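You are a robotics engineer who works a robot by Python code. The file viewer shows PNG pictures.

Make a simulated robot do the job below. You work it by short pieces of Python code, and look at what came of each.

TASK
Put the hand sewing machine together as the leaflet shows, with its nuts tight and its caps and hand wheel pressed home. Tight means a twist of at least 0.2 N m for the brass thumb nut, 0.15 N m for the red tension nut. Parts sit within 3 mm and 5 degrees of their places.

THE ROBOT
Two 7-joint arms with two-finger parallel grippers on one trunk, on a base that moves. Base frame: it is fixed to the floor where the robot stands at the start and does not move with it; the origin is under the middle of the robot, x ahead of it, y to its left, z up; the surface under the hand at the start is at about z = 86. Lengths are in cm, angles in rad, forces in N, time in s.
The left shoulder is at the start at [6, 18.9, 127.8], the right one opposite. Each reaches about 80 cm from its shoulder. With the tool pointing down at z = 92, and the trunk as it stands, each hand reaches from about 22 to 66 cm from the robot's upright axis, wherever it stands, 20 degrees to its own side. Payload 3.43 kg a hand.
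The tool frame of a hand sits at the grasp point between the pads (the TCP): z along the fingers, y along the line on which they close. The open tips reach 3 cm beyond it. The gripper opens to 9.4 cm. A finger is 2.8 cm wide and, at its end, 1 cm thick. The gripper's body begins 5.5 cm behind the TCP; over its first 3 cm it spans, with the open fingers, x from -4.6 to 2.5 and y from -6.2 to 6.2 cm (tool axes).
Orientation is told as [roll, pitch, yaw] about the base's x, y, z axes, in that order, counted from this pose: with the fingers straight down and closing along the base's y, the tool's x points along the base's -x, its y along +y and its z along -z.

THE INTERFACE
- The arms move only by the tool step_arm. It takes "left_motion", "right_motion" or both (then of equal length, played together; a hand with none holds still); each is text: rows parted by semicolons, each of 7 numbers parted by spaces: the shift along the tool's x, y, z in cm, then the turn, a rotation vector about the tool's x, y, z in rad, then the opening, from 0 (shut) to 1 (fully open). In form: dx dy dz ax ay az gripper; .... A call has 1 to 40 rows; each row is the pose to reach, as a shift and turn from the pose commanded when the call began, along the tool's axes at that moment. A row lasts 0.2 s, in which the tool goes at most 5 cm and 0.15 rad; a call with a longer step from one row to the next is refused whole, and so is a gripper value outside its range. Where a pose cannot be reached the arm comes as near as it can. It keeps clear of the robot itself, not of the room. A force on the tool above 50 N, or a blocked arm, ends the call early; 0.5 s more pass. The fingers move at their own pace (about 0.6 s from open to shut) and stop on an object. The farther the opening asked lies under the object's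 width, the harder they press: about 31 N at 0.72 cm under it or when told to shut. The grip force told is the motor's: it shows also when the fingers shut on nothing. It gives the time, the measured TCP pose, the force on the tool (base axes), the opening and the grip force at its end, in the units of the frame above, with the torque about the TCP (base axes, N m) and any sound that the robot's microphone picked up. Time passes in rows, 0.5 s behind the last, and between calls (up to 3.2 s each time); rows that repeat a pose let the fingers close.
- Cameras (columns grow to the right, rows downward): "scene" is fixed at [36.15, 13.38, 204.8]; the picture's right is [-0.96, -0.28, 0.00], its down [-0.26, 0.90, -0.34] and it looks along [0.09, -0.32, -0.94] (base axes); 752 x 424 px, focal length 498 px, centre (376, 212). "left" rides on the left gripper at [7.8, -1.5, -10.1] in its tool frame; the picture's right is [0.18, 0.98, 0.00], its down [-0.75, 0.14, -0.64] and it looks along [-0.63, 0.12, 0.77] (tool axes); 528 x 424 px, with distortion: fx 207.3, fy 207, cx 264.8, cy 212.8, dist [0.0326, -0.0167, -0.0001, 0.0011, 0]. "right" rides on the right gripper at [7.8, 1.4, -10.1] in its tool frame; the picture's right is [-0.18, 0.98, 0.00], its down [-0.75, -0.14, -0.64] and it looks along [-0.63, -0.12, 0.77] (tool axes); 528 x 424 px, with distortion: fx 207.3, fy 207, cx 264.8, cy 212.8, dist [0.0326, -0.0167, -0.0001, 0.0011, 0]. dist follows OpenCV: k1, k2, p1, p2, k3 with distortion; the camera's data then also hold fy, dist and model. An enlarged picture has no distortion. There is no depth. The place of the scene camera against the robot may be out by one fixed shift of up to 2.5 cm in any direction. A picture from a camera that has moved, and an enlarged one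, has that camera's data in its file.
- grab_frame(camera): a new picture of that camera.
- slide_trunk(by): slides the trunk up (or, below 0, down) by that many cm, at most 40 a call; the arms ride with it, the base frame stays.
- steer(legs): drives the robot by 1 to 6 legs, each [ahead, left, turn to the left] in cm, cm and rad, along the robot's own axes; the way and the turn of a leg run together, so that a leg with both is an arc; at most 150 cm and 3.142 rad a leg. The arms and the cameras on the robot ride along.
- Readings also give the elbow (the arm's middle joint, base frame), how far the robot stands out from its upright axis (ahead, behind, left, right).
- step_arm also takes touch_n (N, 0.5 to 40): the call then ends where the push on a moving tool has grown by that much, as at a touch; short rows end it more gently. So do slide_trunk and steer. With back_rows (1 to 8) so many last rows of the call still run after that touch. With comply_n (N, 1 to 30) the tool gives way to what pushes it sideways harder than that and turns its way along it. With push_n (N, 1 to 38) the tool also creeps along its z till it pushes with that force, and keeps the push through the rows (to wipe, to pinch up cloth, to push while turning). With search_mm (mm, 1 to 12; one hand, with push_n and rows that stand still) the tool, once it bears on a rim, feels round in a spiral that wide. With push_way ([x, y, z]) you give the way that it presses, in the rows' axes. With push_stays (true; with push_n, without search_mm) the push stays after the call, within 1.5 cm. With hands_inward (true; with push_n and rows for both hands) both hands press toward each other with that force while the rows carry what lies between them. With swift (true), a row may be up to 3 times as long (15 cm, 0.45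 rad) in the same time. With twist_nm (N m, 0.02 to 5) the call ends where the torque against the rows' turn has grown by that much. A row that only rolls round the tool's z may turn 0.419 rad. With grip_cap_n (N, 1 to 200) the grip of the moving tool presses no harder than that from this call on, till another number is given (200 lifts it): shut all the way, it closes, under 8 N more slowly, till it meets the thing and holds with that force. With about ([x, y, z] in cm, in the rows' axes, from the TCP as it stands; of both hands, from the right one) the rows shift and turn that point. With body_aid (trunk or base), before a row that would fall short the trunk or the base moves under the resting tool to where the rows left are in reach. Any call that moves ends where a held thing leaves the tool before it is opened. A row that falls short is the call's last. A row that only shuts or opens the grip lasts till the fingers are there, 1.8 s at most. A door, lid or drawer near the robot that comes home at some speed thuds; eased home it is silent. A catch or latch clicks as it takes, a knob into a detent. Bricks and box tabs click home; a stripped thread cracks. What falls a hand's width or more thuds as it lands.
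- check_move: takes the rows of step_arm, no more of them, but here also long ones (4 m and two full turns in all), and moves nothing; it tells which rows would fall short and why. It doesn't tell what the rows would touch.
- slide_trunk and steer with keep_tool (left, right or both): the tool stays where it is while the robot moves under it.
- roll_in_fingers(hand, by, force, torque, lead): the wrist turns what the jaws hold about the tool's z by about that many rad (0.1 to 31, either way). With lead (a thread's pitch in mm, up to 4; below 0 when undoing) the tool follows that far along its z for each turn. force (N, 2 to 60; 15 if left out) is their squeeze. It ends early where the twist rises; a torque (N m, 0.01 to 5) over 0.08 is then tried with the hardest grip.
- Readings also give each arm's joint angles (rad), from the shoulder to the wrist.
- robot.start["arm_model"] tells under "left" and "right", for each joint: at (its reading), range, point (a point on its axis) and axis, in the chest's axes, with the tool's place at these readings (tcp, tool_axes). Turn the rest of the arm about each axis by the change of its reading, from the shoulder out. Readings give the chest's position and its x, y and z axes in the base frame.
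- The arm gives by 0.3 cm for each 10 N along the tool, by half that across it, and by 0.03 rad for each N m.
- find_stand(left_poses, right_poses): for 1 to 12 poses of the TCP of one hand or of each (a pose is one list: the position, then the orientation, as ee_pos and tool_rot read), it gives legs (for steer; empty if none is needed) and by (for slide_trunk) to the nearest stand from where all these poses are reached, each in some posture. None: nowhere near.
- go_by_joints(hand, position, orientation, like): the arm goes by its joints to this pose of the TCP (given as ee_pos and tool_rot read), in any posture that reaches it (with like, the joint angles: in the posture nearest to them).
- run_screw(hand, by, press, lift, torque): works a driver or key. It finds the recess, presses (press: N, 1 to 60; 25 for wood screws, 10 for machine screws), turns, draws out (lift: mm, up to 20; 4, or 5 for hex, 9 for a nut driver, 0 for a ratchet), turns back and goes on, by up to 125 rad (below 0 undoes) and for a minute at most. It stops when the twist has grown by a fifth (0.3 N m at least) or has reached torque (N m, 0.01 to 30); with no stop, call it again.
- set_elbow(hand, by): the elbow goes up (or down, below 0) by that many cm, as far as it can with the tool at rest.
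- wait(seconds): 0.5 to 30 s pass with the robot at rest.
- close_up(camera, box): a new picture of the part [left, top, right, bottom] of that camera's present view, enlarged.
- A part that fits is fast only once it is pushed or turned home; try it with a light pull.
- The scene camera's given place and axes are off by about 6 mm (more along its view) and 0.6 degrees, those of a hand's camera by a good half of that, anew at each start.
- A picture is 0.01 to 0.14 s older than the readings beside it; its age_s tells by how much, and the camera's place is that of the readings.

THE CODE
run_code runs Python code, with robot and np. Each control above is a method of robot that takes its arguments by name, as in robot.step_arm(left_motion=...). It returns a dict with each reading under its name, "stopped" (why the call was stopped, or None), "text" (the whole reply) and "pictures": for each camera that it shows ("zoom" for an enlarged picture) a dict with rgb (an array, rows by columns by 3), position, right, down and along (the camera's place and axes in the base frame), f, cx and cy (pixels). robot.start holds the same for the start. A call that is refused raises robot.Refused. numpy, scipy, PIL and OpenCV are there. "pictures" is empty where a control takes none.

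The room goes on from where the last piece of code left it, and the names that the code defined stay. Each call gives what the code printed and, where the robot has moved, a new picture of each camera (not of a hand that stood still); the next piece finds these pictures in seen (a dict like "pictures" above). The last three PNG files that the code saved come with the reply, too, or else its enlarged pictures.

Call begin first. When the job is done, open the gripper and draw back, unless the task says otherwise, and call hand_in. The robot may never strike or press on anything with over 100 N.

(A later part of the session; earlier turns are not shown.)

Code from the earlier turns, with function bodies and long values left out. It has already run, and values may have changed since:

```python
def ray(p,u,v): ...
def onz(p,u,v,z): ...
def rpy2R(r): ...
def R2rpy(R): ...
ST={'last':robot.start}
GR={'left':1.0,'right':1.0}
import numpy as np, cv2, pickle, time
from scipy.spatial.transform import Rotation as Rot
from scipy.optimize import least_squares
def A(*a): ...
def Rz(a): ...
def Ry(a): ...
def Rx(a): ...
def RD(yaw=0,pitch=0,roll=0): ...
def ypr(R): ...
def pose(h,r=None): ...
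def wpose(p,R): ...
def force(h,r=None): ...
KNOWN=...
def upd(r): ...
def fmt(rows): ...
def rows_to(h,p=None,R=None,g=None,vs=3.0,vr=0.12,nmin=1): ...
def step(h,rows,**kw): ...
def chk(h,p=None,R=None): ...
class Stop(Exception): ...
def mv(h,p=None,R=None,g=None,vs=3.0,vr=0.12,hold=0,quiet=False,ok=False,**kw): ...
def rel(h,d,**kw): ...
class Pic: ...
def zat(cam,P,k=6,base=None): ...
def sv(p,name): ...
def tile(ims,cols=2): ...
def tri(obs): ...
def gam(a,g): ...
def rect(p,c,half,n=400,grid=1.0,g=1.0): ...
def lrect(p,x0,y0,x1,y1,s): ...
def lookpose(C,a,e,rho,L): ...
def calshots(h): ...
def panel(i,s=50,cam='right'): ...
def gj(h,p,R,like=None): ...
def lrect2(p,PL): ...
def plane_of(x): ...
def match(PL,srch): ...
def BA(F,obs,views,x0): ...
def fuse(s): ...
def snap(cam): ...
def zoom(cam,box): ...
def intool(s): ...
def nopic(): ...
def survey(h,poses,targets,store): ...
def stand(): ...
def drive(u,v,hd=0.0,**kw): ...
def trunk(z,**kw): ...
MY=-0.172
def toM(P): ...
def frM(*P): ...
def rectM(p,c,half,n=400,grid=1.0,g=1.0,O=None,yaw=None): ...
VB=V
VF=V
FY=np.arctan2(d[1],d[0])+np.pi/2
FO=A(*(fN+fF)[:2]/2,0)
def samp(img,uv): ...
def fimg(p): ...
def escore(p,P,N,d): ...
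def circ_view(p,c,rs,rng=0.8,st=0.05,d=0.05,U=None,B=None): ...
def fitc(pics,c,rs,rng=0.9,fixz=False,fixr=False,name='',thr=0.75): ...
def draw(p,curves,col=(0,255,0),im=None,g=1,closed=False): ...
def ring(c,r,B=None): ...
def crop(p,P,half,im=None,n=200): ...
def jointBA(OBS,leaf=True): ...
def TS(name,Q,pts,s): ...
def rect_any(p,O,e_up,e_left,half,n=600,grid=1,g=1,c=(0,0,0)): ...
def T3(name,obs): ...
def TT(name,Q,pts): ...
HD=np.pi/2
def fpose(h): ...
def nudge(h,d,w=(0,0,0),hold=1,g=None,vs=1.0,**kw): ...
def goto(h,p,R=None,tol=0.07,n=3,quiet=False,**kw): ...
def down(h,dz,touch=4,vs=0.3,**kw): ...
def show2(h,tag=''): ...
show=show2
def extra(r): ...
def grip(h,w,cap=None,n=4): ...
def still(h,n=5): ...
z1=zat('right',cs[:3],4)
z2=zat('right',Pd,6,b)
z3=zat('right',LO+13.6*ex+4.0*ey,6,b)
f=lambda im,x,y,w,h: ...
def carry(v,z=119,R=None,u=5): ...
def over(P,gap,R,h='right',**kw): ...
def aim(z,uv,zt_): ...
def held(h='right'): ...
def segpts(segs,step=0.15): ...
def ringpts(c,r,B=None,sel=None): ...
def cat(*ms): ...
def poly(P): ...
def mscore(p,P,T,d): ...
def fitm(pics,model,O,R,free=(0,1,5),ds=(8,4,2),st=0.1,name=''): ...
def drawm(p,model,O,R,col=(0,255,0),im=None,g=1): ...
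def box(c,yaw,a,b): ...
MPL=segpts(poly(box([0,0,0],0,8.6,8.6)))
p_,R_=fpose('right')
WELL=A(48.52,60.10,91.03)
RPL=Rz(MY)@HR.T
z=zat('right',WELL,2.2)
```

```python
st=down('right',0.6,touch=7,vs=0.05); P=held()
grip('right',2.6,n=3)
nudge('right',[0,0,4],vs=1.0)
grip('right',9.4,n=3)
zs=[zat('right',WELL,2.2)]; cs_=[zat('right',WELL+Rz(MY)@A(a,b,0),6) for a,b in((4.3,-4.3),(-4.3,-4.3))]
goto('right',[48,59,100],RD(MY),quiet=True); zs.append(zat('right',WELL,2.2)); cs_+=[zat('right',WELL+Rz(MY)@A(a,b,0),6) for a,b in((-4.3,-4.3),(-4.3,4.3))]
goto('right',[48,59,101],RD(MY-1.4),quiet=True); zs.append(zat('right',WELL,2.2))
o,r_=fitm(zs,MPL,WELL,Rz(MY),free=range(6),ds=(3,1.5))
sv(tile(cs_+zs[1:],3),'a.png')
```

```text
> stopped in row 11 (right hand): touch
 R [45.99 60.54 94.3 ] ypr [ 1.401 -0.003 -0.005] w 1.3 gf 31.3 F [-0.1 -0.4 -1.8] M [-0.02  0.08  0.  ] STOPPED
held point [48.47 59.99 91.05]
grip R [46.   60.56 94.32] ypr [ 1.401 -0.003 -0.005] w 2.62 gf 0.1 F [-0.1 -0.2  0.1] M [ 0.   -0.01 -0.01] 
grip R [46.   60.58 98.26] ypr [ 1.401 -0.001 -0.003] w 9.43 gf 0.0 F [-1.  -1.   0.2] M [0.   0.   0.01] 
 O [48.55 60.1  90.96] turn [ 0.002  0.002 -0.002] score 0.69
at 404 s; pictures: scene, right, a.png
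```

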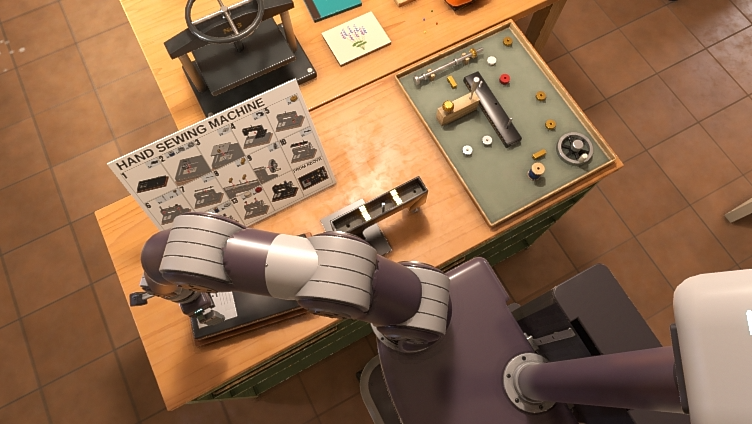

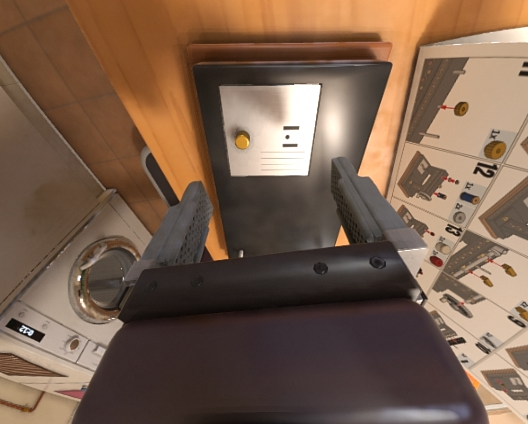

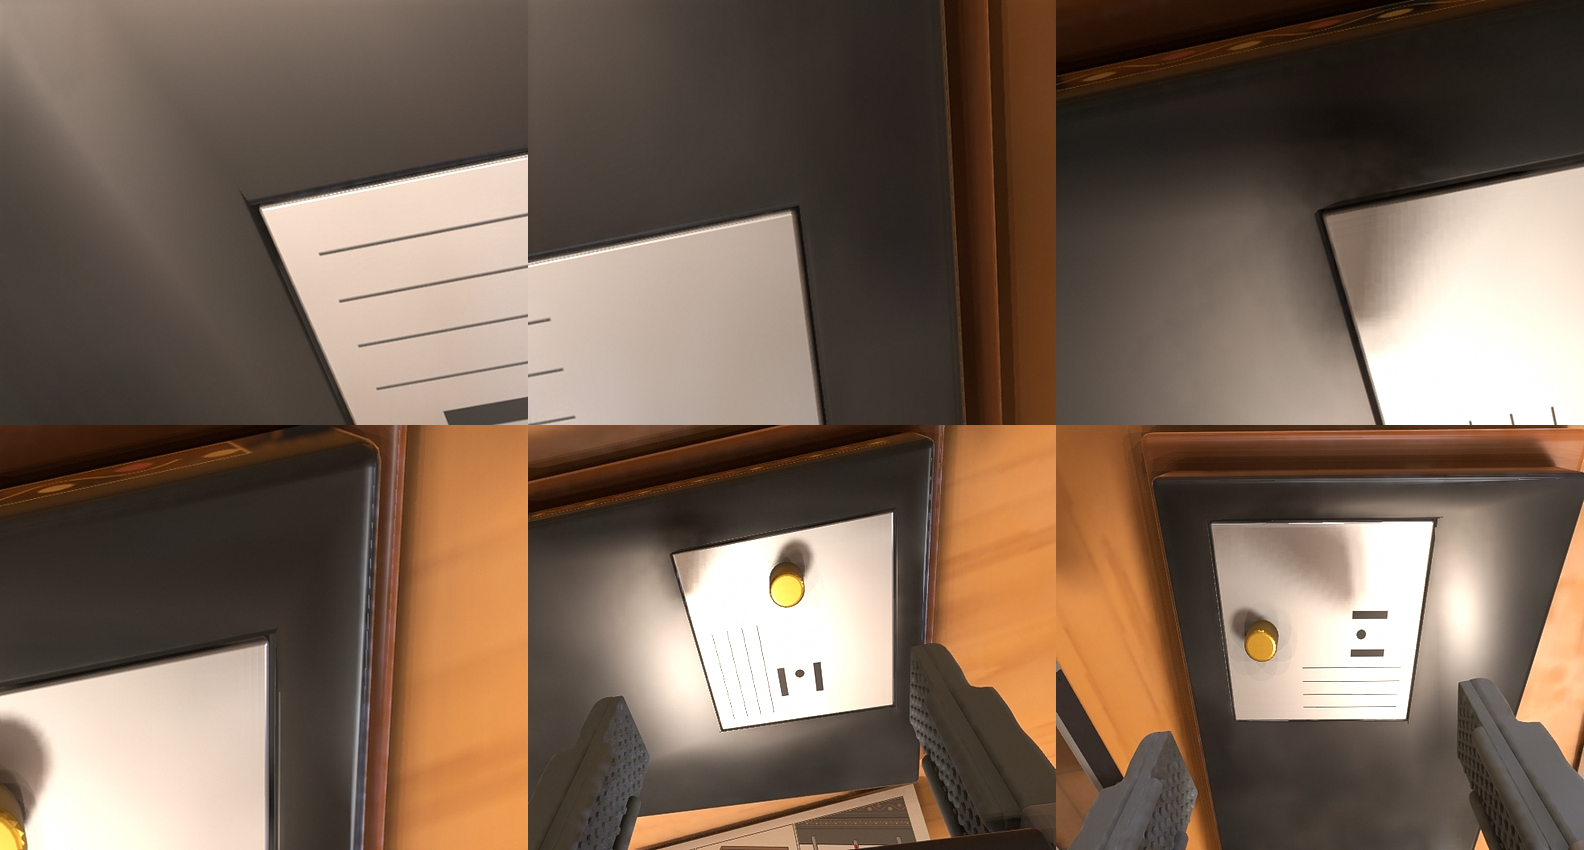

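```python
carry(-22,R=RD(0))
print(chk('right',[41,2,102],RD(1.25,-0.8)))
mv('right',[42,2,110],RD(1.25,-0.3),quiet=True)
mv('right',[41,2,102],RD(1.25,-0.8),hold=2)
z1=zat('right',[47,20,91],2.5); z2=zat('right',[43,19,87],6); z3=zat('right',[49.5,8,88],4)
sv(tile([gam(z.rgb,0.65) for z in (z1,z2,z3)],3),'a.png'); VS=[z1,z2,z3]
```

```text
stand [  5.  -21.7 130.1] 1.575 
right hand would fall short: row 7, 8 (row 7: joint 2, 7 at its end (1 is at the shoulder); short by 0.7 cm and 0.035 rad; another posture of the arm reaches the last pose; with body_aid the robot looks for a place from which the rows are in reach)
   > right hand out of reach, approached as far as the arm can: row 3 (row 3: joint 2, 7 at its end (1 is at the shoulder); short by 0.9 cm and 0.052 rad)
 R [ 41.6    2.09 105.9 ] ypr [ 1.246 -0.545  0.008] w 9.43 gf 0.2 F [ 0.3 -0.1  0.5] M [-0.01 -0.01  0.  ] 
 R [ 41.6    2.09 105.9 ] ypr [ 1.246 -0.545  0.008] w 9.43 gf 0.2 F [ 0.3 -0.1  0.5] M [-0.01 -0.01  0.  ] 
Traceback (most recent call last):
  File "code66", line 5, in <module>
    mv('right',[41,2,102],RD(1.25,-0.8),hold=2)
    ~~^^^^^^^^^^^^^^^^^^^^^^^^^^^^^^^^^^^^^^^^^
Stop: fell short
at 415 s; pictures: scene, right, left
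```

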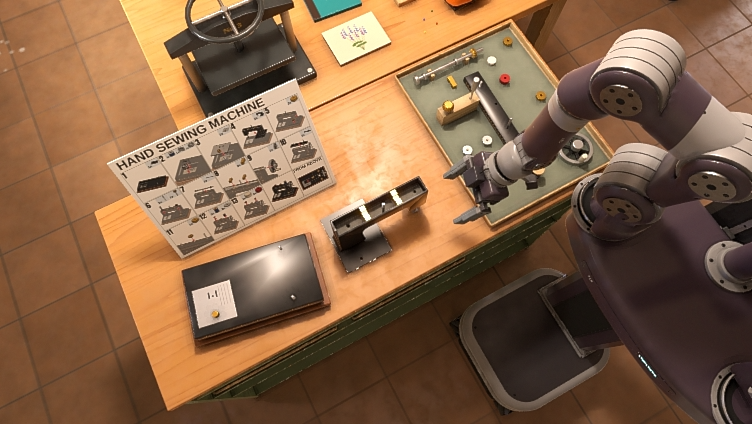

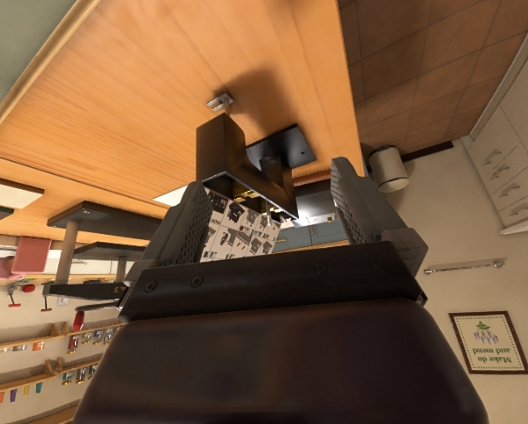

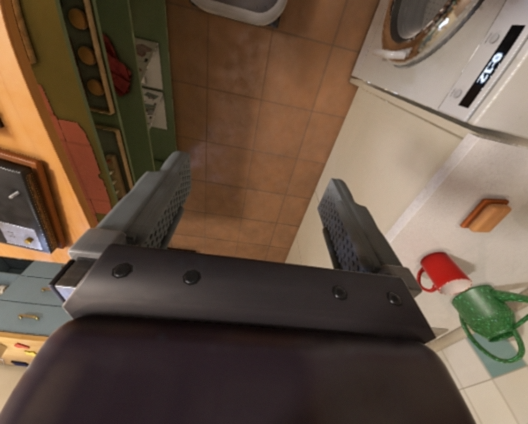

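```python
print(ST['last']['right_joint angles'])
z1=zat('right',[47,20,91],2.5); z2=zat('right',[45,21,87],5); z3=zat('right',[49.5,8,88],4)
sv(tile([gam(z.rgb,0.6) for z in (z1,z2,z3)],3),'a.png'); VS=[z1,z2,z3]
_mv=mv
def mv(h,p=None,R=None,*a,**kw):
    c=chk(h,p,R)
    if not c.startswith('every'): raise Stop(c)
    return _mv(h,p,R,*a,**kw)
```

```text
[1.105, -0.295, 1.333, 2.025, 2.248, 0.492, -3.009]
at 415 s; pictures: a.png
```

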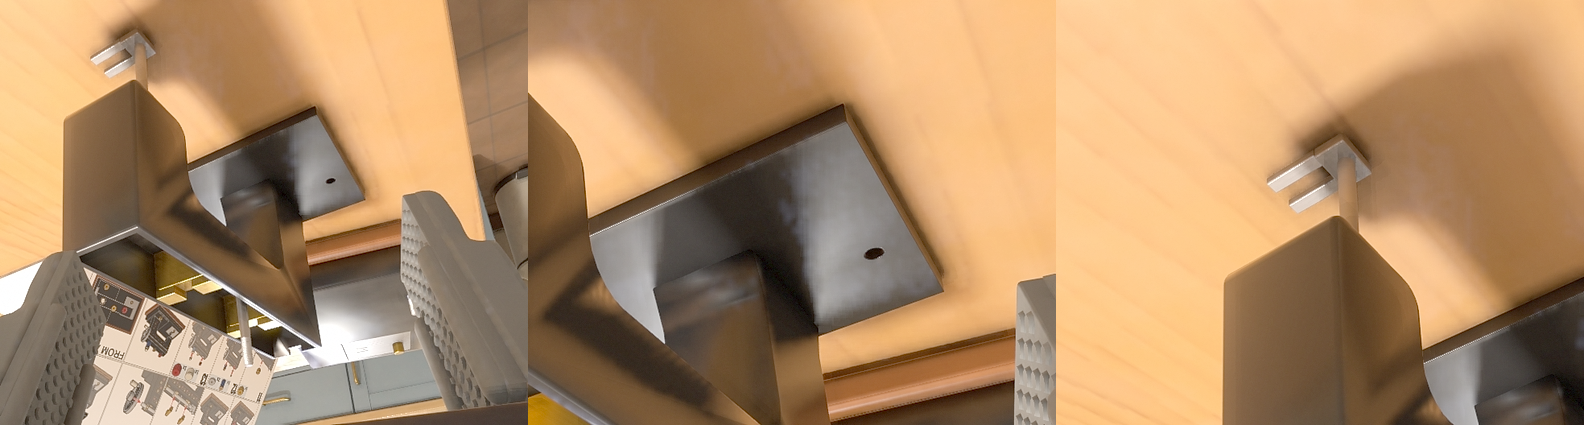

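```python
Q=VF['top']+[VS[1],VS[0]]
cNR=TT('cNR',Q,[(261,13),(388,121),(151,134),(255,23),(319,119)]); cNL=TT('cNL',Q,[None,(420,283),None,None,(415,291)])
fN=TT('fN',Q,[(384,15),(389,237),None,(357,25),(346,254)])
o,d=VS[1].ray(315,104); t=((cNR-o)[:2]@d[:2])/(d[:2]@d[:2]); print('foot bottom',o+t*d)
for uv in((222,251),(127,290),(290,333)): print('pillar base',Rz(FY).T@(VS[1].onz(*uv,cNR[2])-FO))
hN=TT('hN',Q,[(52,194),None,(232,362),(94,192),None,(138,228)])
gj('right',[50,8,118],RD(0),[0.9,0.4,0.1,1.9,0,0.75,0.6])
nopic()
```

```text
cNR [41.94 18.04 86.82] [0.07 0.11 0.08 0.14 0.09]
cNL [41.77 30.13 86.7 ] [0.01 0.01]
fN [43.48 25.5  86.92] [0.03 0.06 0.09 0.13]
foot bottom [41.905 18.049 86.133]
pillar base [ 2.104  2.843 86.824]
pillar base [-2.1    2.827 86.824]
pillar base [ 1.984 -4.423 86.824]
hN [47.64  6.11 98.85] [0.04 0.03 0.11 0.06]
 R [ 50.06   7.94 118.11] ypr [0.005 0.001 0.002] w 9.43 gf 0.0 F [-0.3 -0.1 -0.2] M [0.03 0.04 0.03] 
[0.848, 0.302, 0.202, 1.953, 0.003, 0.684, 0.723]
at 419 s; pictures: scene, right, n.png
```

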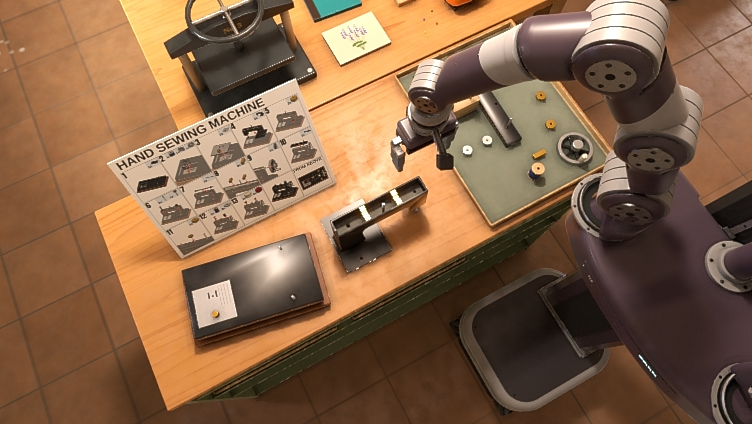

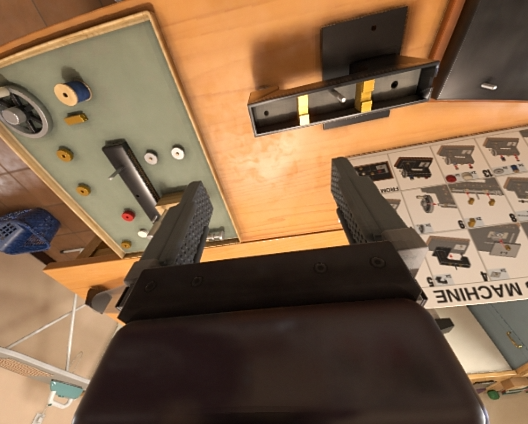

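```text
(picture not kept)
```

```python
drive(5,-8,HD)
RF=RD(FY-np.pi-np.pi/2)
goto('right',[49.45,21,116],RF,g=6.5/9.4,quiet=True); print(ST['last']['right_joint angles'])
za=[zat('right',[49.4,24,92],1.6)]
goto('right',[49.45,17,112],RF,quiet=True); za.append(zat('right',[49.4,22,92],1.6))
def frame_model(d):
    fw,f0,f1,rw,r0,r1,rz,hx=d
    return cat(segpts(poly([(fw,f0,.75),(fw,f1,.75),(-fw,f1,.75),(-fw,f0,.75),(fw,f0,.75)]),0.3),segpts(poly([(rw,r0,rz),(rw,r1,rz),(-rw,r1,rz),(-rw,r0,rz),(rw,r0,rz)]),0.3),
      ringpts((hx,0,.75),.36),ringpts((-hx,0,.75),.36),ringpts((0,17.3,10.1),.33),ringpts((0,0,10.1),.45))
fd=A(7.6,-4.55,7.35,2.12,-3.25,19.35,12.85,5.92)
FPICS=VF['top']+VF['mid']+za+[VS[0]]
FO=A(49.40,25.48,86.05); FO,FR_=fitm(FPICS,frame_model(fd),FO,Rz(FY),ds=(5,2.5))
def cost(x,dd):
    P,T=frame_model(x[:8]); r=Rz(x[10])@FR_; return -np.mean([mscore(p,FO+A(x[8],x[9],0)+P@r.T,T@r.T,dd) for p in FPICS])
x=np.r_[fd,0,0,0]
for dd in(3,1.5):
    for rep in range(2):
        for i in range(11):
            ts=np.linspace(-.15,.15,13)*(0.05 if i==10 else 1); x[i]+=ts[np.argmin([cost(x+np.eye(11)[i]*t,dd) for t in ts])]
print(x,cost(x,1.5)); fd=x[:8]; FO=FO+A(x[8],x[9],0); FR_=Rz(x[10])@FR_; MF=frame_model(fd); print(FO,Rot.from_matrix(FR_).as_rotvec())
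sv(tile([drawm(p,MF,FO,FR_,g=0.6) for p in za+[VF['top'][0],VF['top'][1]]]),'a.png')
```

```text
stand [  5.   -7.8 129.9] 1.575 
[0.836, 0.3, 0.255, 1.974, -0.016, 0.616, 2.307]
 O [49.47 25.54 86.05] turn [ 0.     0.    -0.005] score 0.38
[ 7.6   -4.575  7.4    2.12  -3.1   19.425 12.9    5.995  0.     0.    -0.001] -0.33907512
[49.466 25.541 86.05 ] [-0.    -0.    -3.125]
at 428 s; pictures: scene, right, left, a.png
```

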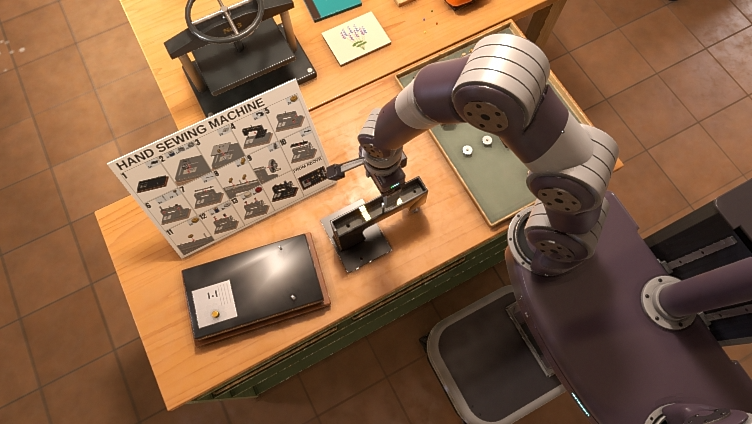

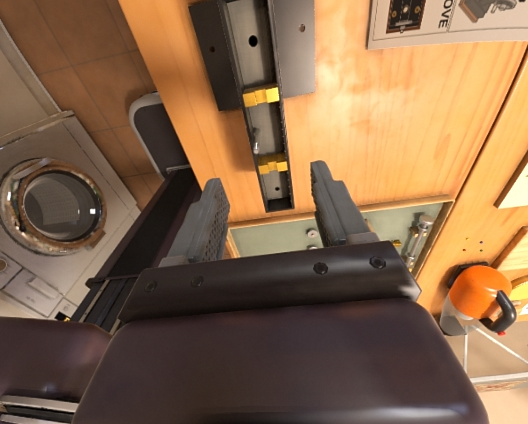

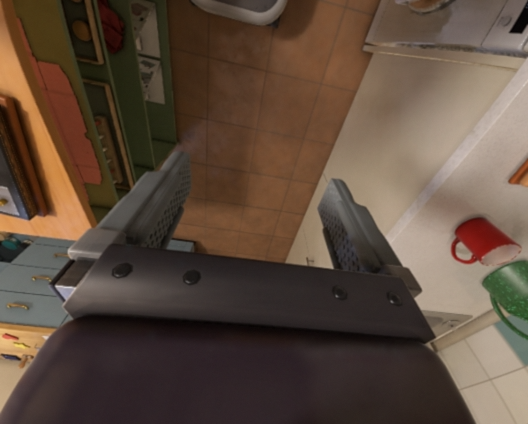

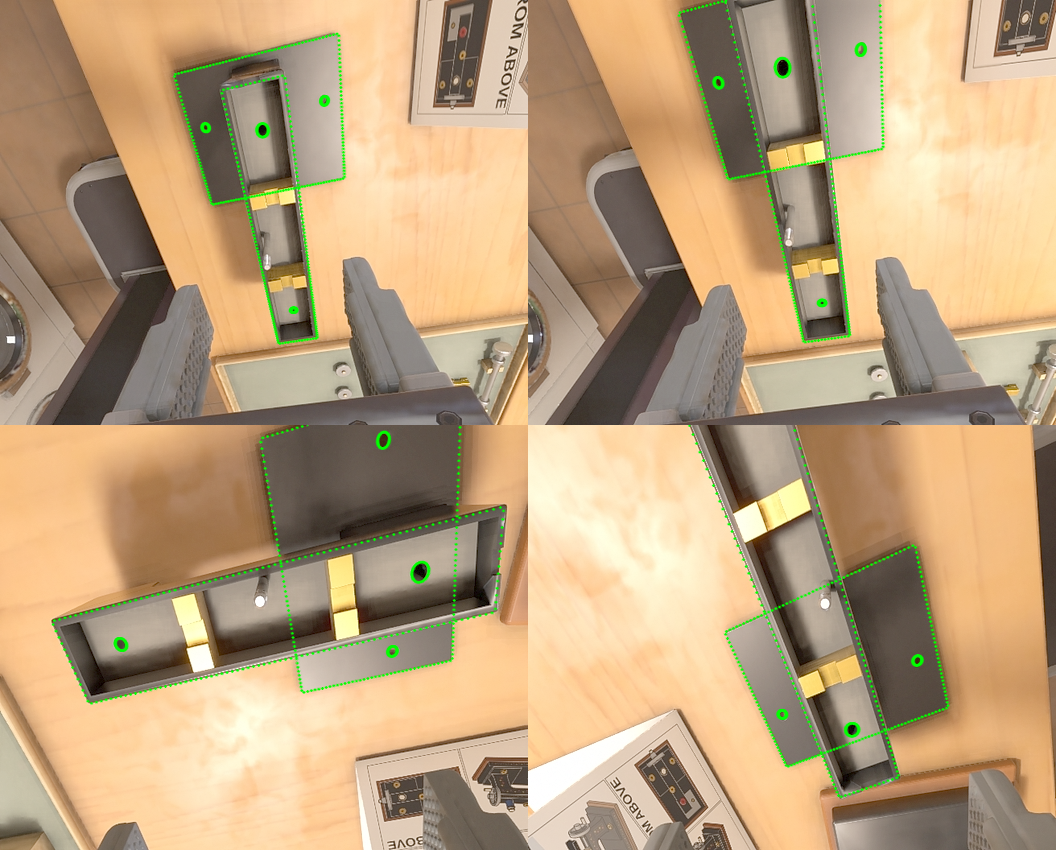

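```python
FYAW=Rot.from_matrix(FR_).as_rotvec()[2]; RF=RD(FYAW+np.pi/2)
G=FO+FR_@A(0,4.0,12.9)
goto('right',G+A(0,0,5),RF,vs=1.5)
st=down('right',5.0,touch=4,vs=0.4)
goto('right',G,RF)
F0,M0_=still('right',8); print(F0,M0_)
za=zat('right',FO+FR_@A(0,4,8),1.5); pa,Ra=za.tp
grip('right',0,cap=200)
nudge('right',[0,0,1.5],vs=0.15)
F1,M1=still('right',8); print(F1,M1); show('right')
dF,dM=F1-F0,M1-M0_; print('COM offset (u,v) cm',100*dM[1]/-dF[2],100*dM[0]/dF[2])
z=zat('right',FO+FR_@A(0,4,9.5),1.5); zt=intool(z)
ot,rt=Ra.T@(FO-pa),Ra.T@FR_; print(ot)
ot2,rt2=fitm([zt],MF,ot,rt,free=range(6),ds=(6,3,1.5))
sv(tile([drawm(za,MF,FO,FR_,g=0.6),drawm(zt,MF,ot2,rt2,g=0.6)]),'a.png')
```

```text
goto [ 49.52  21.51 103.89] err [0.02 0.04 0.06] [-0.007  0.    -0.   ]
 R [49.57 21.49 98.97] ypr [-1.554  0.007 -0.001] w 6.49 gf 0.1 F [0.8 0.6 0.4] M [-0.02  0.01  0.03] 
goto [49.67 21.65 98.99] err [-0.14 -0.11 -0.04] [0.003 0.    0.   ]
[ 0.707  0.01  -0.1  ] [ 0.015 -0.028 -0.02 ]
grip R [49.53 21.46 98.95] ypr [-1.555 -0.003 -0.002] w 4.85 gf 31.3 F [-2.  -1.3 -0.6] M [-0.13  0.04 -0.03] 
[  0.211   0.074 -12.7  ] [ 0.156 -0.026 -0.03 ]
 R [ 49.63  21.68 100.59] ypr [-1.555 -0.002 -0.002] w 4.85 gf 31.1 F [  0.2   0.1 -12.7] M [ 0.16 -0.03 -0.03] 
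COM offset (u,v) cm 0.0163883980574264 -1.1222720636878478
[ 3.951 -0.141 12.885]
 O [ 4.1   0.02 13.07] turn [-0.003  0.008 -0.003] score 0.38
at 444 s; pictures: scene, right, a.png
```

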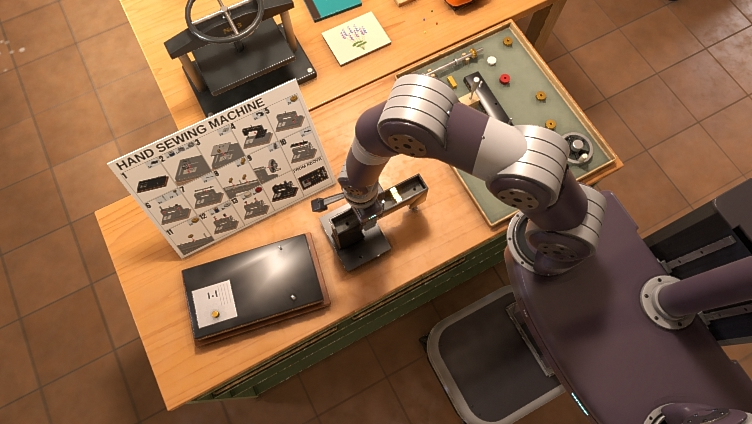

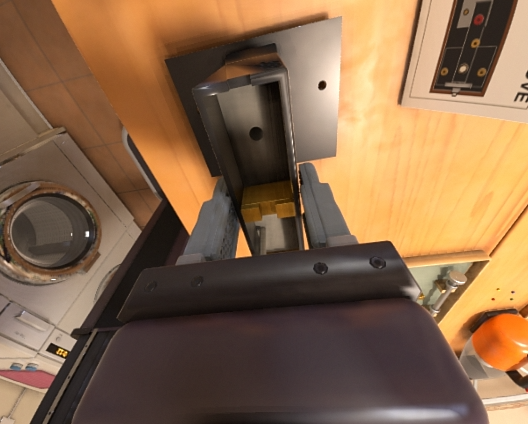

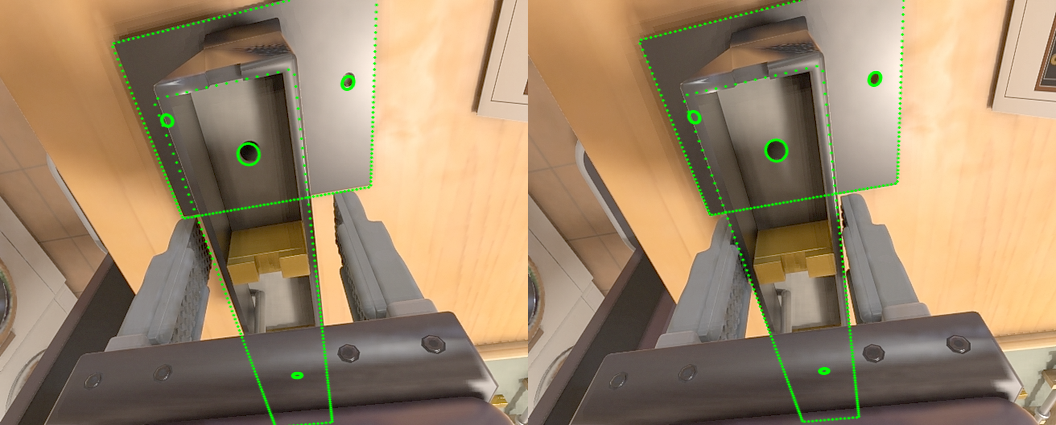

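```python
HOLD=ot2.copy(); HR=rt2.copy()
s1=TT('s1',VB['s1'],[(262,246),(248,249)]); s2=TT('s2',VB['s2'],[(259,258),(261,239),(268,258)])
mv('right',[49.5,21.6,110],vs=1.0); mv('right',[47.5,23,110],vs=0.6)
mv('right',None,RD(0),vr=0.06); mv('right',None,RD(MY+np.pi/2),vr=0.06)
drive(5,10,HD,keep_tool='right'); show('right')
p_,R_=fpose('right'); z=zat('right',p_+R_@(HOLD+HR@A(0,4,8)),1.5); zt=intool(z)
ot2,rt2=fitm([zt],MF,HOLD,HR,free=range(6),ds=(6,3,1.5))
sv(drawm(zt,MF,ot2,rt2,g=0.6),'a.png')
```

```text
s1 [41.41 43.55 93.05] [0.03 0.03]
s2 [53.17 41.54 93.18] [0.1  0.11 0.03]
 R [ 49.45  21.38 109.93] ypr [-1.555 -0.002 -0.002] w 4.85 gf 30.8 F [  0.7  -0.6 -12.7] M [ 0.11 -0.01  0.01] 
   > stops so far: 1, the hardest at 65 N
   > stopped in row 3 (right hand): the force on the tool passed its limit at 65 N (the readings are from after the stop); the commanded pose is now the measured one
 R [ 49.03  22.01 109.47] ypr [-1.553 -0.009  0.001] w 4.4 gf 30.8 F [ -0.4   0.5 -12.3] M [-0.11  0.01  0.03] STOPPED
Traceback (most recent call last):
  File "code71", line 4, in <module>
    mv('right',[49.5,21.6,110],vs=1.0); mv('right',[47.5,23,110],vs=0.6)
                                        ~~^^^^^^^^^^^^^^^^^^^^^^^^^^^^^^
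  File "code67", line 9, in mv
    return _mv(h,p,R,*a,**kw)
Stop: stopped in row 3 (right hand): the force on the tool passed its limit at 65 N (the readings are from after the stop); the commanded pose is now the measured one
at 447 s; hardest force stop 65 N; pictures: scene, right
```

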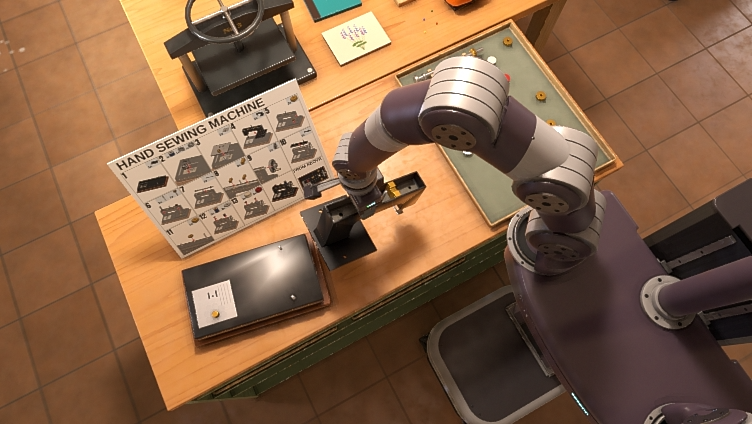

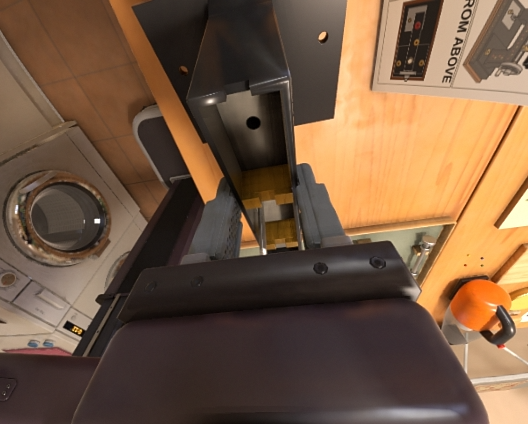

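```python
z=zoom('right',[120,0,390,217]); zt=intool(z); b=snap('right'); bt=intool(b)
# point fit
obj=A([[5.995,0,.75],[-5.995,0,.75],[0,0,10.1],[7.6,7.4,.75],[-7.6,7.4,.75]])
cands=[]
for sgn in(1,-1):
    o2=obj*A(sgn,1,1); uv=A([(184,70),(323,37),(253,123),(203,143),(335,118)])
    def res(x): return (bt.proj(HOLD+x[:3]+o2@(Rot.from_rotvec(x[3:]).as_matrix()@HR).T)-uv).ravel()
    s=least_squares(res,np.zeros(6)); cands.append((s.cost,s.x)); print(s.cost,s.x)
x=min(cands,key=lambda c:c[0])[1]
ot2,rt2=fitm([zt],MF,HOLD+x[:3],Rot.from_rotvec(x[3:]).as_matrix()@HR,free=range(6),ds=(6,3,1.5))
print('total turn',Rot.from_matrix(rt2@HR.T).as_rotvec(),'TCP in frame',rt2.T@(-ot2))
S=snap('scene'); zs=zoom('scene',[290,140,440,280])
sv(tile([drawm(zt,MF,ot2,rt2,g=0.6),gam(zs.rgb,0.7)]),'a.png')
```

```text
0.7840258334041866 [ 3.708  0.025 -0.859 -0.001  0.293  0.002]
333.03262131681043 [ 3.574  0.208  1.361 -2.704  0.053 -1.045]
 O [ 7.78 -0.01 12.27] turn [ 0.007 -0.001 -0.   ] score 0.36
total turn [0.006 0.292 0.003] TCP in frame [ 0.028  3.769 14.029]
at 447 s; pictures: a.png
```

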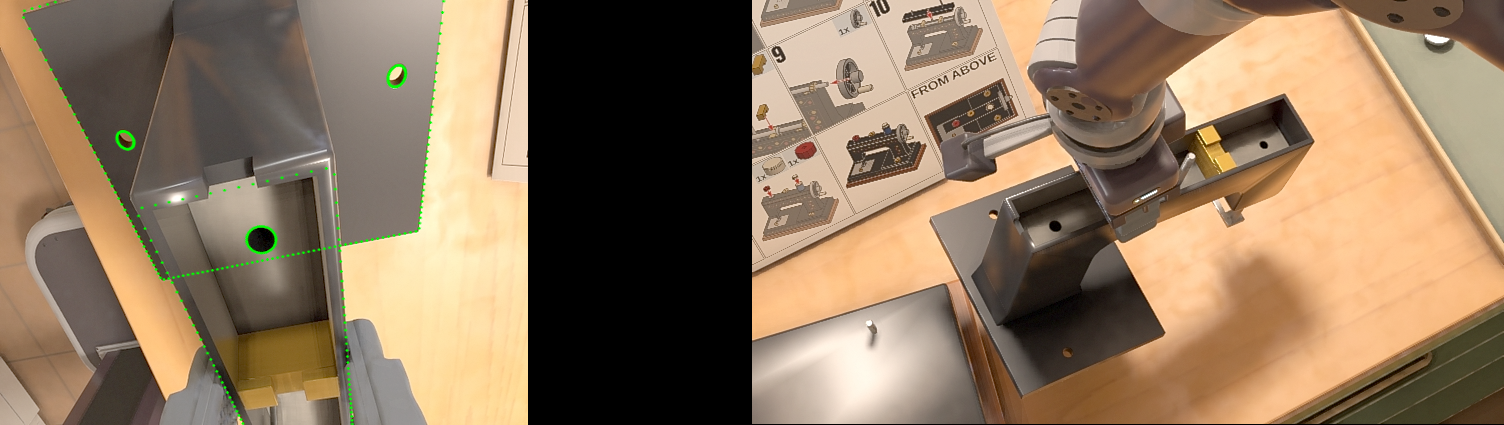

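```python
HOLD=ot2.copy(); HR=rt2.copy()
def frame_now():
    p_,R_=fpose('right'); return p_+R_@HOLD,R_@HR
o,r_=frame_now(); pf=o+r_@A(0,17.3,0.1); print(o,pf)
d=A(49.6,7.4,86.9)-pf
r=nudge('right',d,vs=0.25,hold=2); show('right')
z=zoom('right',[120,0,390,217]); HOLD,HR=fitm([intool(z)],MF,HOLD,HR,free=range(6),ds=(6,3,1.5))
o,r_=frame_now(); pf=o+r_@A(0,17.3,0.1); print(o,pf)
def turn_about(h,Pw,w,n=None,d=(0,0,0),hold=1,**kw):
    p_,R_=pose(h); w=A(w); n=n or max(1,int(np.ceil(np.linalg.norm(w)/0.012))); rows=[]
    for i in range(1,n+1):
        Q=Rot.from_rotvec(w*i/n).as_matrix(); q=A(Pw)+Q@(p_-A(Pw))+A(d)*i/n
        rows.append(list(R_.T@(q-p_))+list(R_.T@w*i/n)+[GR[h]])
    return step(h,rows+[rows[-1]]*hold,**kw)
ax=np.cross(r_[:,2],[0,0,1]); w=ax/np.linalg.norm(ax)*np.arcsin(np.linalg.norm(ax)); print(w)
r=turn_about('right',pf,w); show('right')
z=zoom('right',[120,0,390,217]); zt=intool(z); HOLD,HR=fitm([zt],MF,HOLD,HR,free=range(6),ds=(6,3,1.5))
o,r_=frame_now(); print(o,r_[:,2]); sv(drawm(zt,MF,HOLD,HR,g=0.6),'a.png')
```

```text
[48.9   29.694 97.184] [49.199 13.109 92.269]
   > stops so far: 1, the hardest at 65 N
 R [ 49.38  16.31 104.6 ] ypr [-1.555 -0.009 -0.001] w 4.4 gf 31.0 F [ -1.1   0.3 -12.8] M [-0.08 -0.   -0.01] 
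 O [ 7.79 -0.01 12.26] turn [ 0.    -0.     0.001] score 0.36
[49.223 23.976 92.24 ] [49.471  7.391 87.321]
[-0.294 -0.008  0.   ]
   > stops so far: 1, the hardest at 65 N
 R [ 49.45  20.99 101.25] ypr [-1.557 -0.296  0.002] w 4.4 gf 31.3 F [ -0.    0.3 -12.7] M [ 0.18  0.02 -0.01] 
 O [ 7.79 -0.01 12.24] turn [ 0.001 -0.001  0.001] score 0.33
[49.29  24.88  87.245] [ 0.001 -0.006  1.   ]
at 460 s; pictures: scene, right, a.png
```

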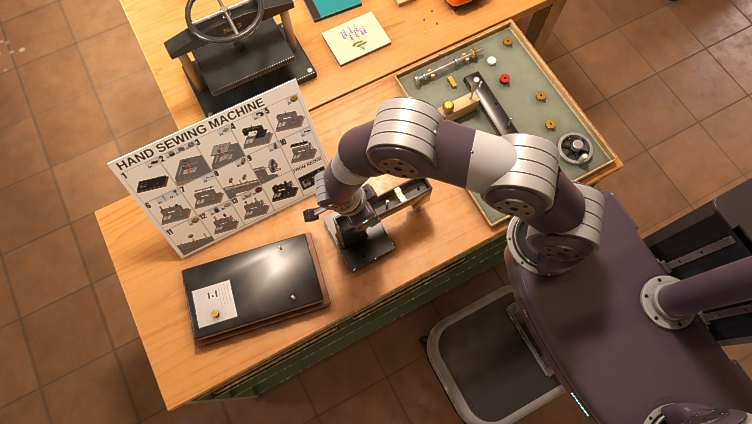

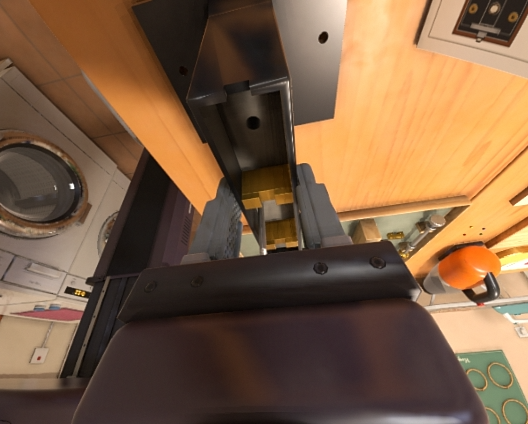

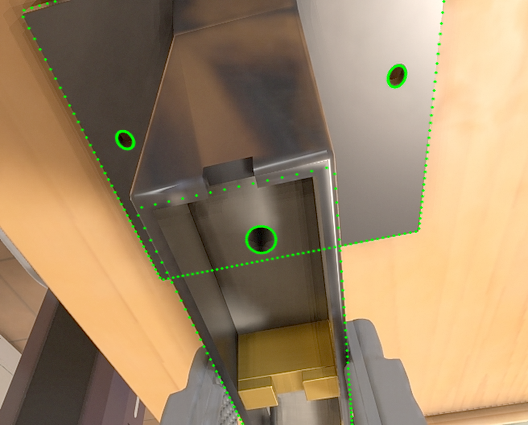

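```python
def extra(r):
    for l in r['text'].split('\n'):
        if not l.startswith(KNOWN) and l.strip() and l!=ST.get('seenstop'):
            if l.startswith('stops so far'): ST['seenstop']=l
            print('   >',l.replace('the force on the tool changed by as much as was asked; the commanded pose now lies on the row\'s line, as far along as the tool got','touch'))
st=down('right',1.6,touch=6,vs=0.08)
for i in range(4):
    F,M=still('right',4); print(F.round(1),M.round(2))
    if F[2]>-3: break
    nudge('right',[0,0,-0.12],vs=0.04)
print(frame_now()[0])
```

```text
> stops so far: 1, the hardest at 65 N
   > stopped in row 19 (right hand): touch
 R [49.28 20.97 99.96] ypr [-1.558 -0.299  0.004] w 4.4 gf 31.2 F [  0.1   0.9 -10.5] M [ 0.06  0.06 -0.02] STOPPED
[ -1.1   0.8 -12.9] [0.2  0.   0.02]
[ 0.2  0.2 -7.3] [ 0.06  0.25 -0.04]
[ 0.3  0.5 -5. ] [-0.05 -0.12 -0.05]
[ 1.6  0.7 -1.5] [0.13 0.11 0.06]
[49.134 24.79  85.923]
at 470 s; pictures: scene, right
```

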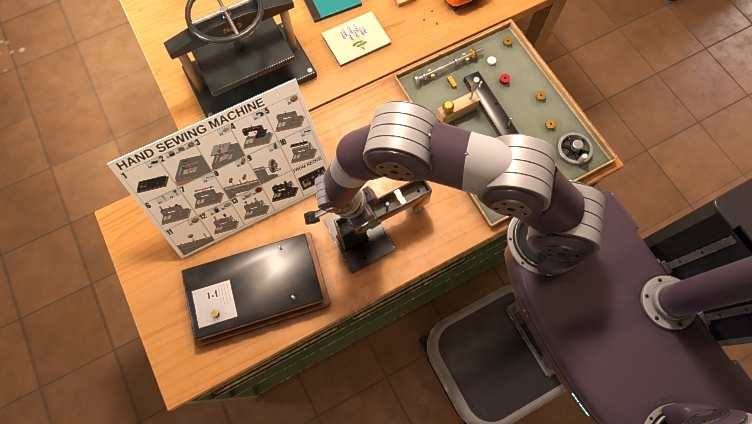

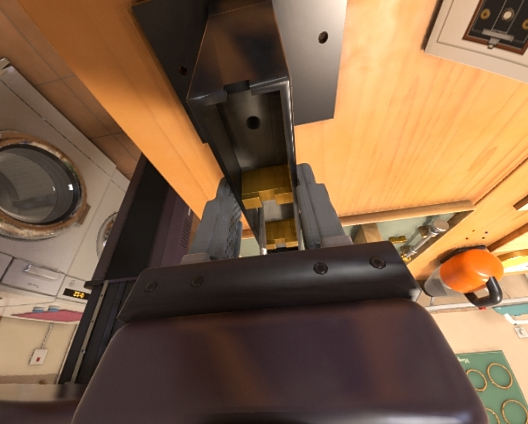

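```python
o,r_=frame_now()
grip('right',6.6,n=4)
nudge('right',[0,0,4],vs=1.0)
FO=A(o[0],o[1],86.05); FYAW=np.arctan2(r_[1,0],r_[0,0]); FR_=Rz(FYAW); RF=RD(FYAW+np.pi/2)
goto('right',FO+FR_@A(0,5.1,19),RF,vs=1.0,vr=0.06,quiet=True)
z=zat('right',FO+FR_@A(0,3,6),1.8); FO,FR_=fitm([z],MF,FO,FR_,ds=(6,3,1.5)); FYAW=np.arctan2(FR_[1,0],FR_[0,0]); RF=RD(FYAW+np.pi/2)
G=FO+FR_@A(0,5.1,12.9+0.65)
goto('right',G,RF,vs=0.6)
za=zoom('right',[120,0,390,217]); FO,FR_=fitm([za],MF,FO,FR_,ds=(6,3,1.5)); pa,Ra=za.tp; HOLD,HR=Ra.T@(FO-pa),Ra.T@FR_; print(HOLD)
grip('right',0,cap=200,n=6)
z=zoom('right',[120,0,390,217]); sv(tile([drawm(za,MF,FO,FR_,g=0.6),gam(z.rgb,0.6)]),'a.png')
```

```text
grip R [ 49.28  20.85 100.11] ypr [-1.557 -0.299  0.002] w 6.58 gf 0.0 F [-0.2 -0.2 -0.8] M [ 0.01 -0.01  0.  ] 
 O [49.1  24.82 86.05] turn [0.    0.    0.004] score 0.41
goto [49.19 19.71 99.59] err [-0.    0.01  0.01] [ 0.001 -0.003  0.001]
 O [49.18 24.75 86.05] turn [0.    0.    0.001] score 0.33
[ 5.05   0.113 13.536]
grip R [49.23 19.67 99.62] ypr [-1.556 -0.002 -0.001] w 4.38 gf 30.9 F [-2.1 -0.2  0. ] M [ 0.36 -0.03 -0.02]
at 483 s; pictures: scene, right, a.png
```

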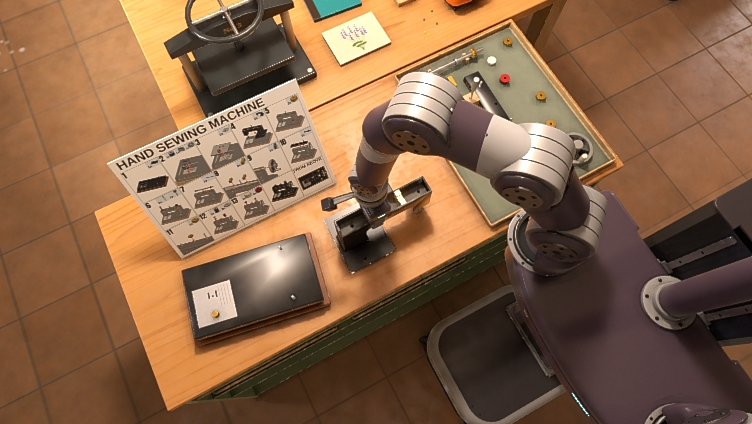

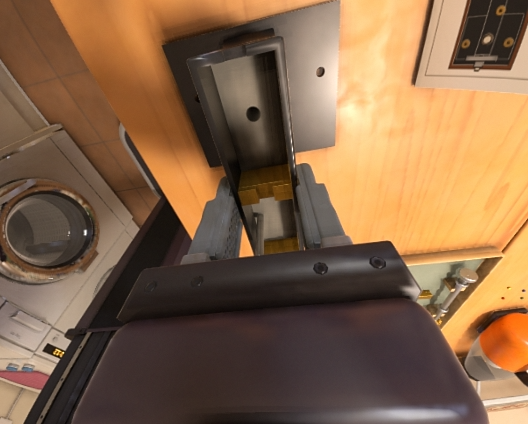

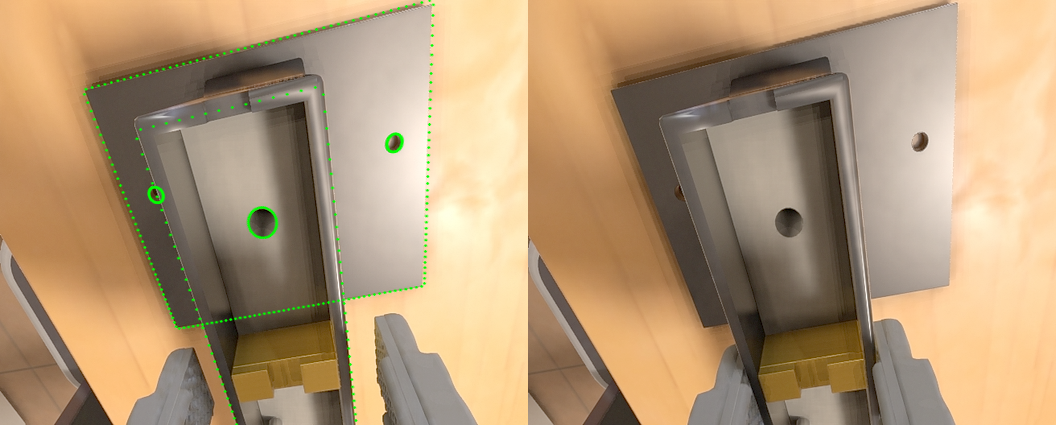

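```python
def refit(draw_=False):
    global HOLD,HR
    z=zoom('right',[120,0,390,217]); zt=intool(z); HOLD,HR=fitm([zt],MF,HOLD,HR,free=range(6),ds=(5,3,1.5))
    if draw_: sv(drawm(zt,MF,HOLD,HR,g=0.6),'a.png')
nudge('right',[0,0,1.8],vs=0.15); print(still('right',5)); refit()
for d in([1.5,-1.5,0],[-3,0,0],[1.5,1.5,0]):
    r=nudge('right',d,vs=0.7); show('right')
    if r['stopped']: break
refit(True)
```

```text
(array([  0.059,   0.779, -12.7  ]), array([-0.007, -0.007,  0.01 ]))
 O [ 5.06  0.01 13.69] turn [0.001 0.004 0.003] score 0.35
 R [ 50.64  18.23 101.45] ypr [-1.554  0.001 -0.005] w 4.39 gf 31.1 F [  0.9   0.4 -13.1] M [ 0.01  0.   -0.04] 
 R [ 47.69  18.27 101.43] ypr [-1.554 -0.001 -0.005] w 4.39 gf 31.3 F [  0.6   0.  -12.6] M [0.01 0.02 0.04] 
 R [ 49.18  19.86 101.46] ypr [-1.555  0.001 -0.005] w 4.39 gf 30.9 F [ -1.    0.4 -13.6] M [ 0.03 -0.03  0.01] 
 O [ 5.06  0.01 13.69] turn [ 0. -0. -0.] score 0.35
at 491 s; pictures: scene, right, a.png
```

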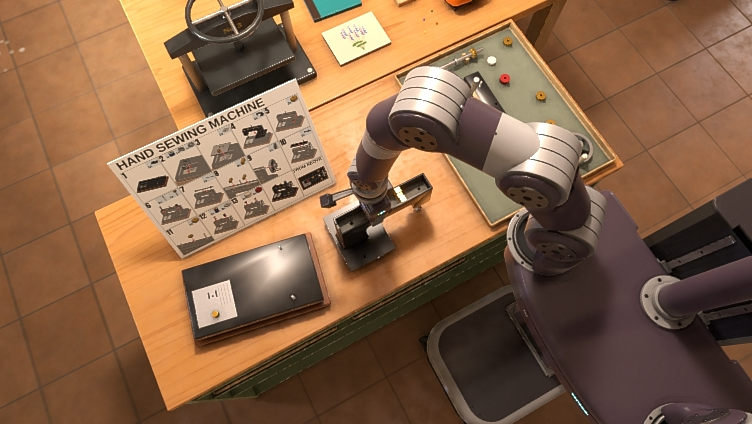

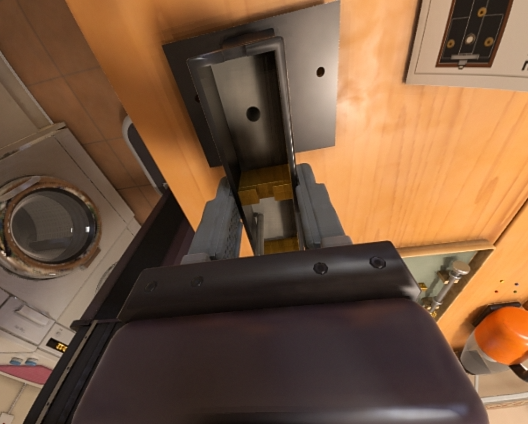

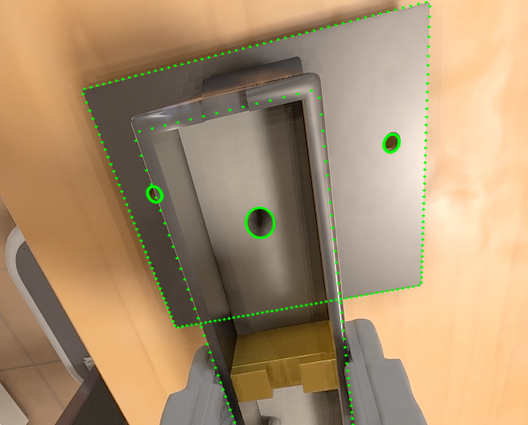

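```python
mv('right',[47.5,16.5,102.2],vs=0.6)
mv('right',None,RD(0),vr=0.06); mv('right',None,RD(MY+np.pi/2),vr=0.06); refit()
print(ST['last']['right_joint angles'])
mv('right',[47.5,22,102.2],vs=0.6)
drive(5,8,HD,keep_tool='right'); show('right'); refit(True)
```

```text
R [ 47.39  16.34 102.13] ypr [-1.555 -0.001 -0.005] w 4.39 gf 31.3 F [  1.1   0.4 -13.4] M [ 0.01  0.02 -0.03] 
 R [ 47.38  16.28 102.1 ] ypr [-0.    -0.009  0.   ] w 4.39 gf 31.0 F [  0.   -1.4 -12. ] M [ 0.02  0.05 -0.02] 
 R [ 47.6   16.35 102.25] ypr [1.398 0.007 0.01 ] w 4.39 gf 31.1 F [ -0.4   0.3 -12.7] M [-0.11  0.03 -0.06] 
 O [ 5.05  0.01 13.69] turn [0.003 0.    0.001] score 0.36
[0.918, 0.499, 0.527, 1.986, 0.016, 0.138, -0.754]
 R [ 47.29  21.94 102.33] ypr [ 1.404 -0.002  0.007] w 4.39 gf 31.6 F [  0.5  -0.8 -13.2] M [-0.03  0.01 -0.01] 
stand [  5.   8. 130.] 1.577 
 R [ 47.29  21.96 102.33] ypr [ 1.404 -0.002  0.007] w 4.39 gf 31.2 F [  0.   -0.1 -12.4] M [-0.01 -0.03  0.  ] 
 O [ 5.05  0.01 13.68] turn [-0.    -0.001  0.001] score 0.36
at 511 s; pictures: scene, right, left, a.png
```

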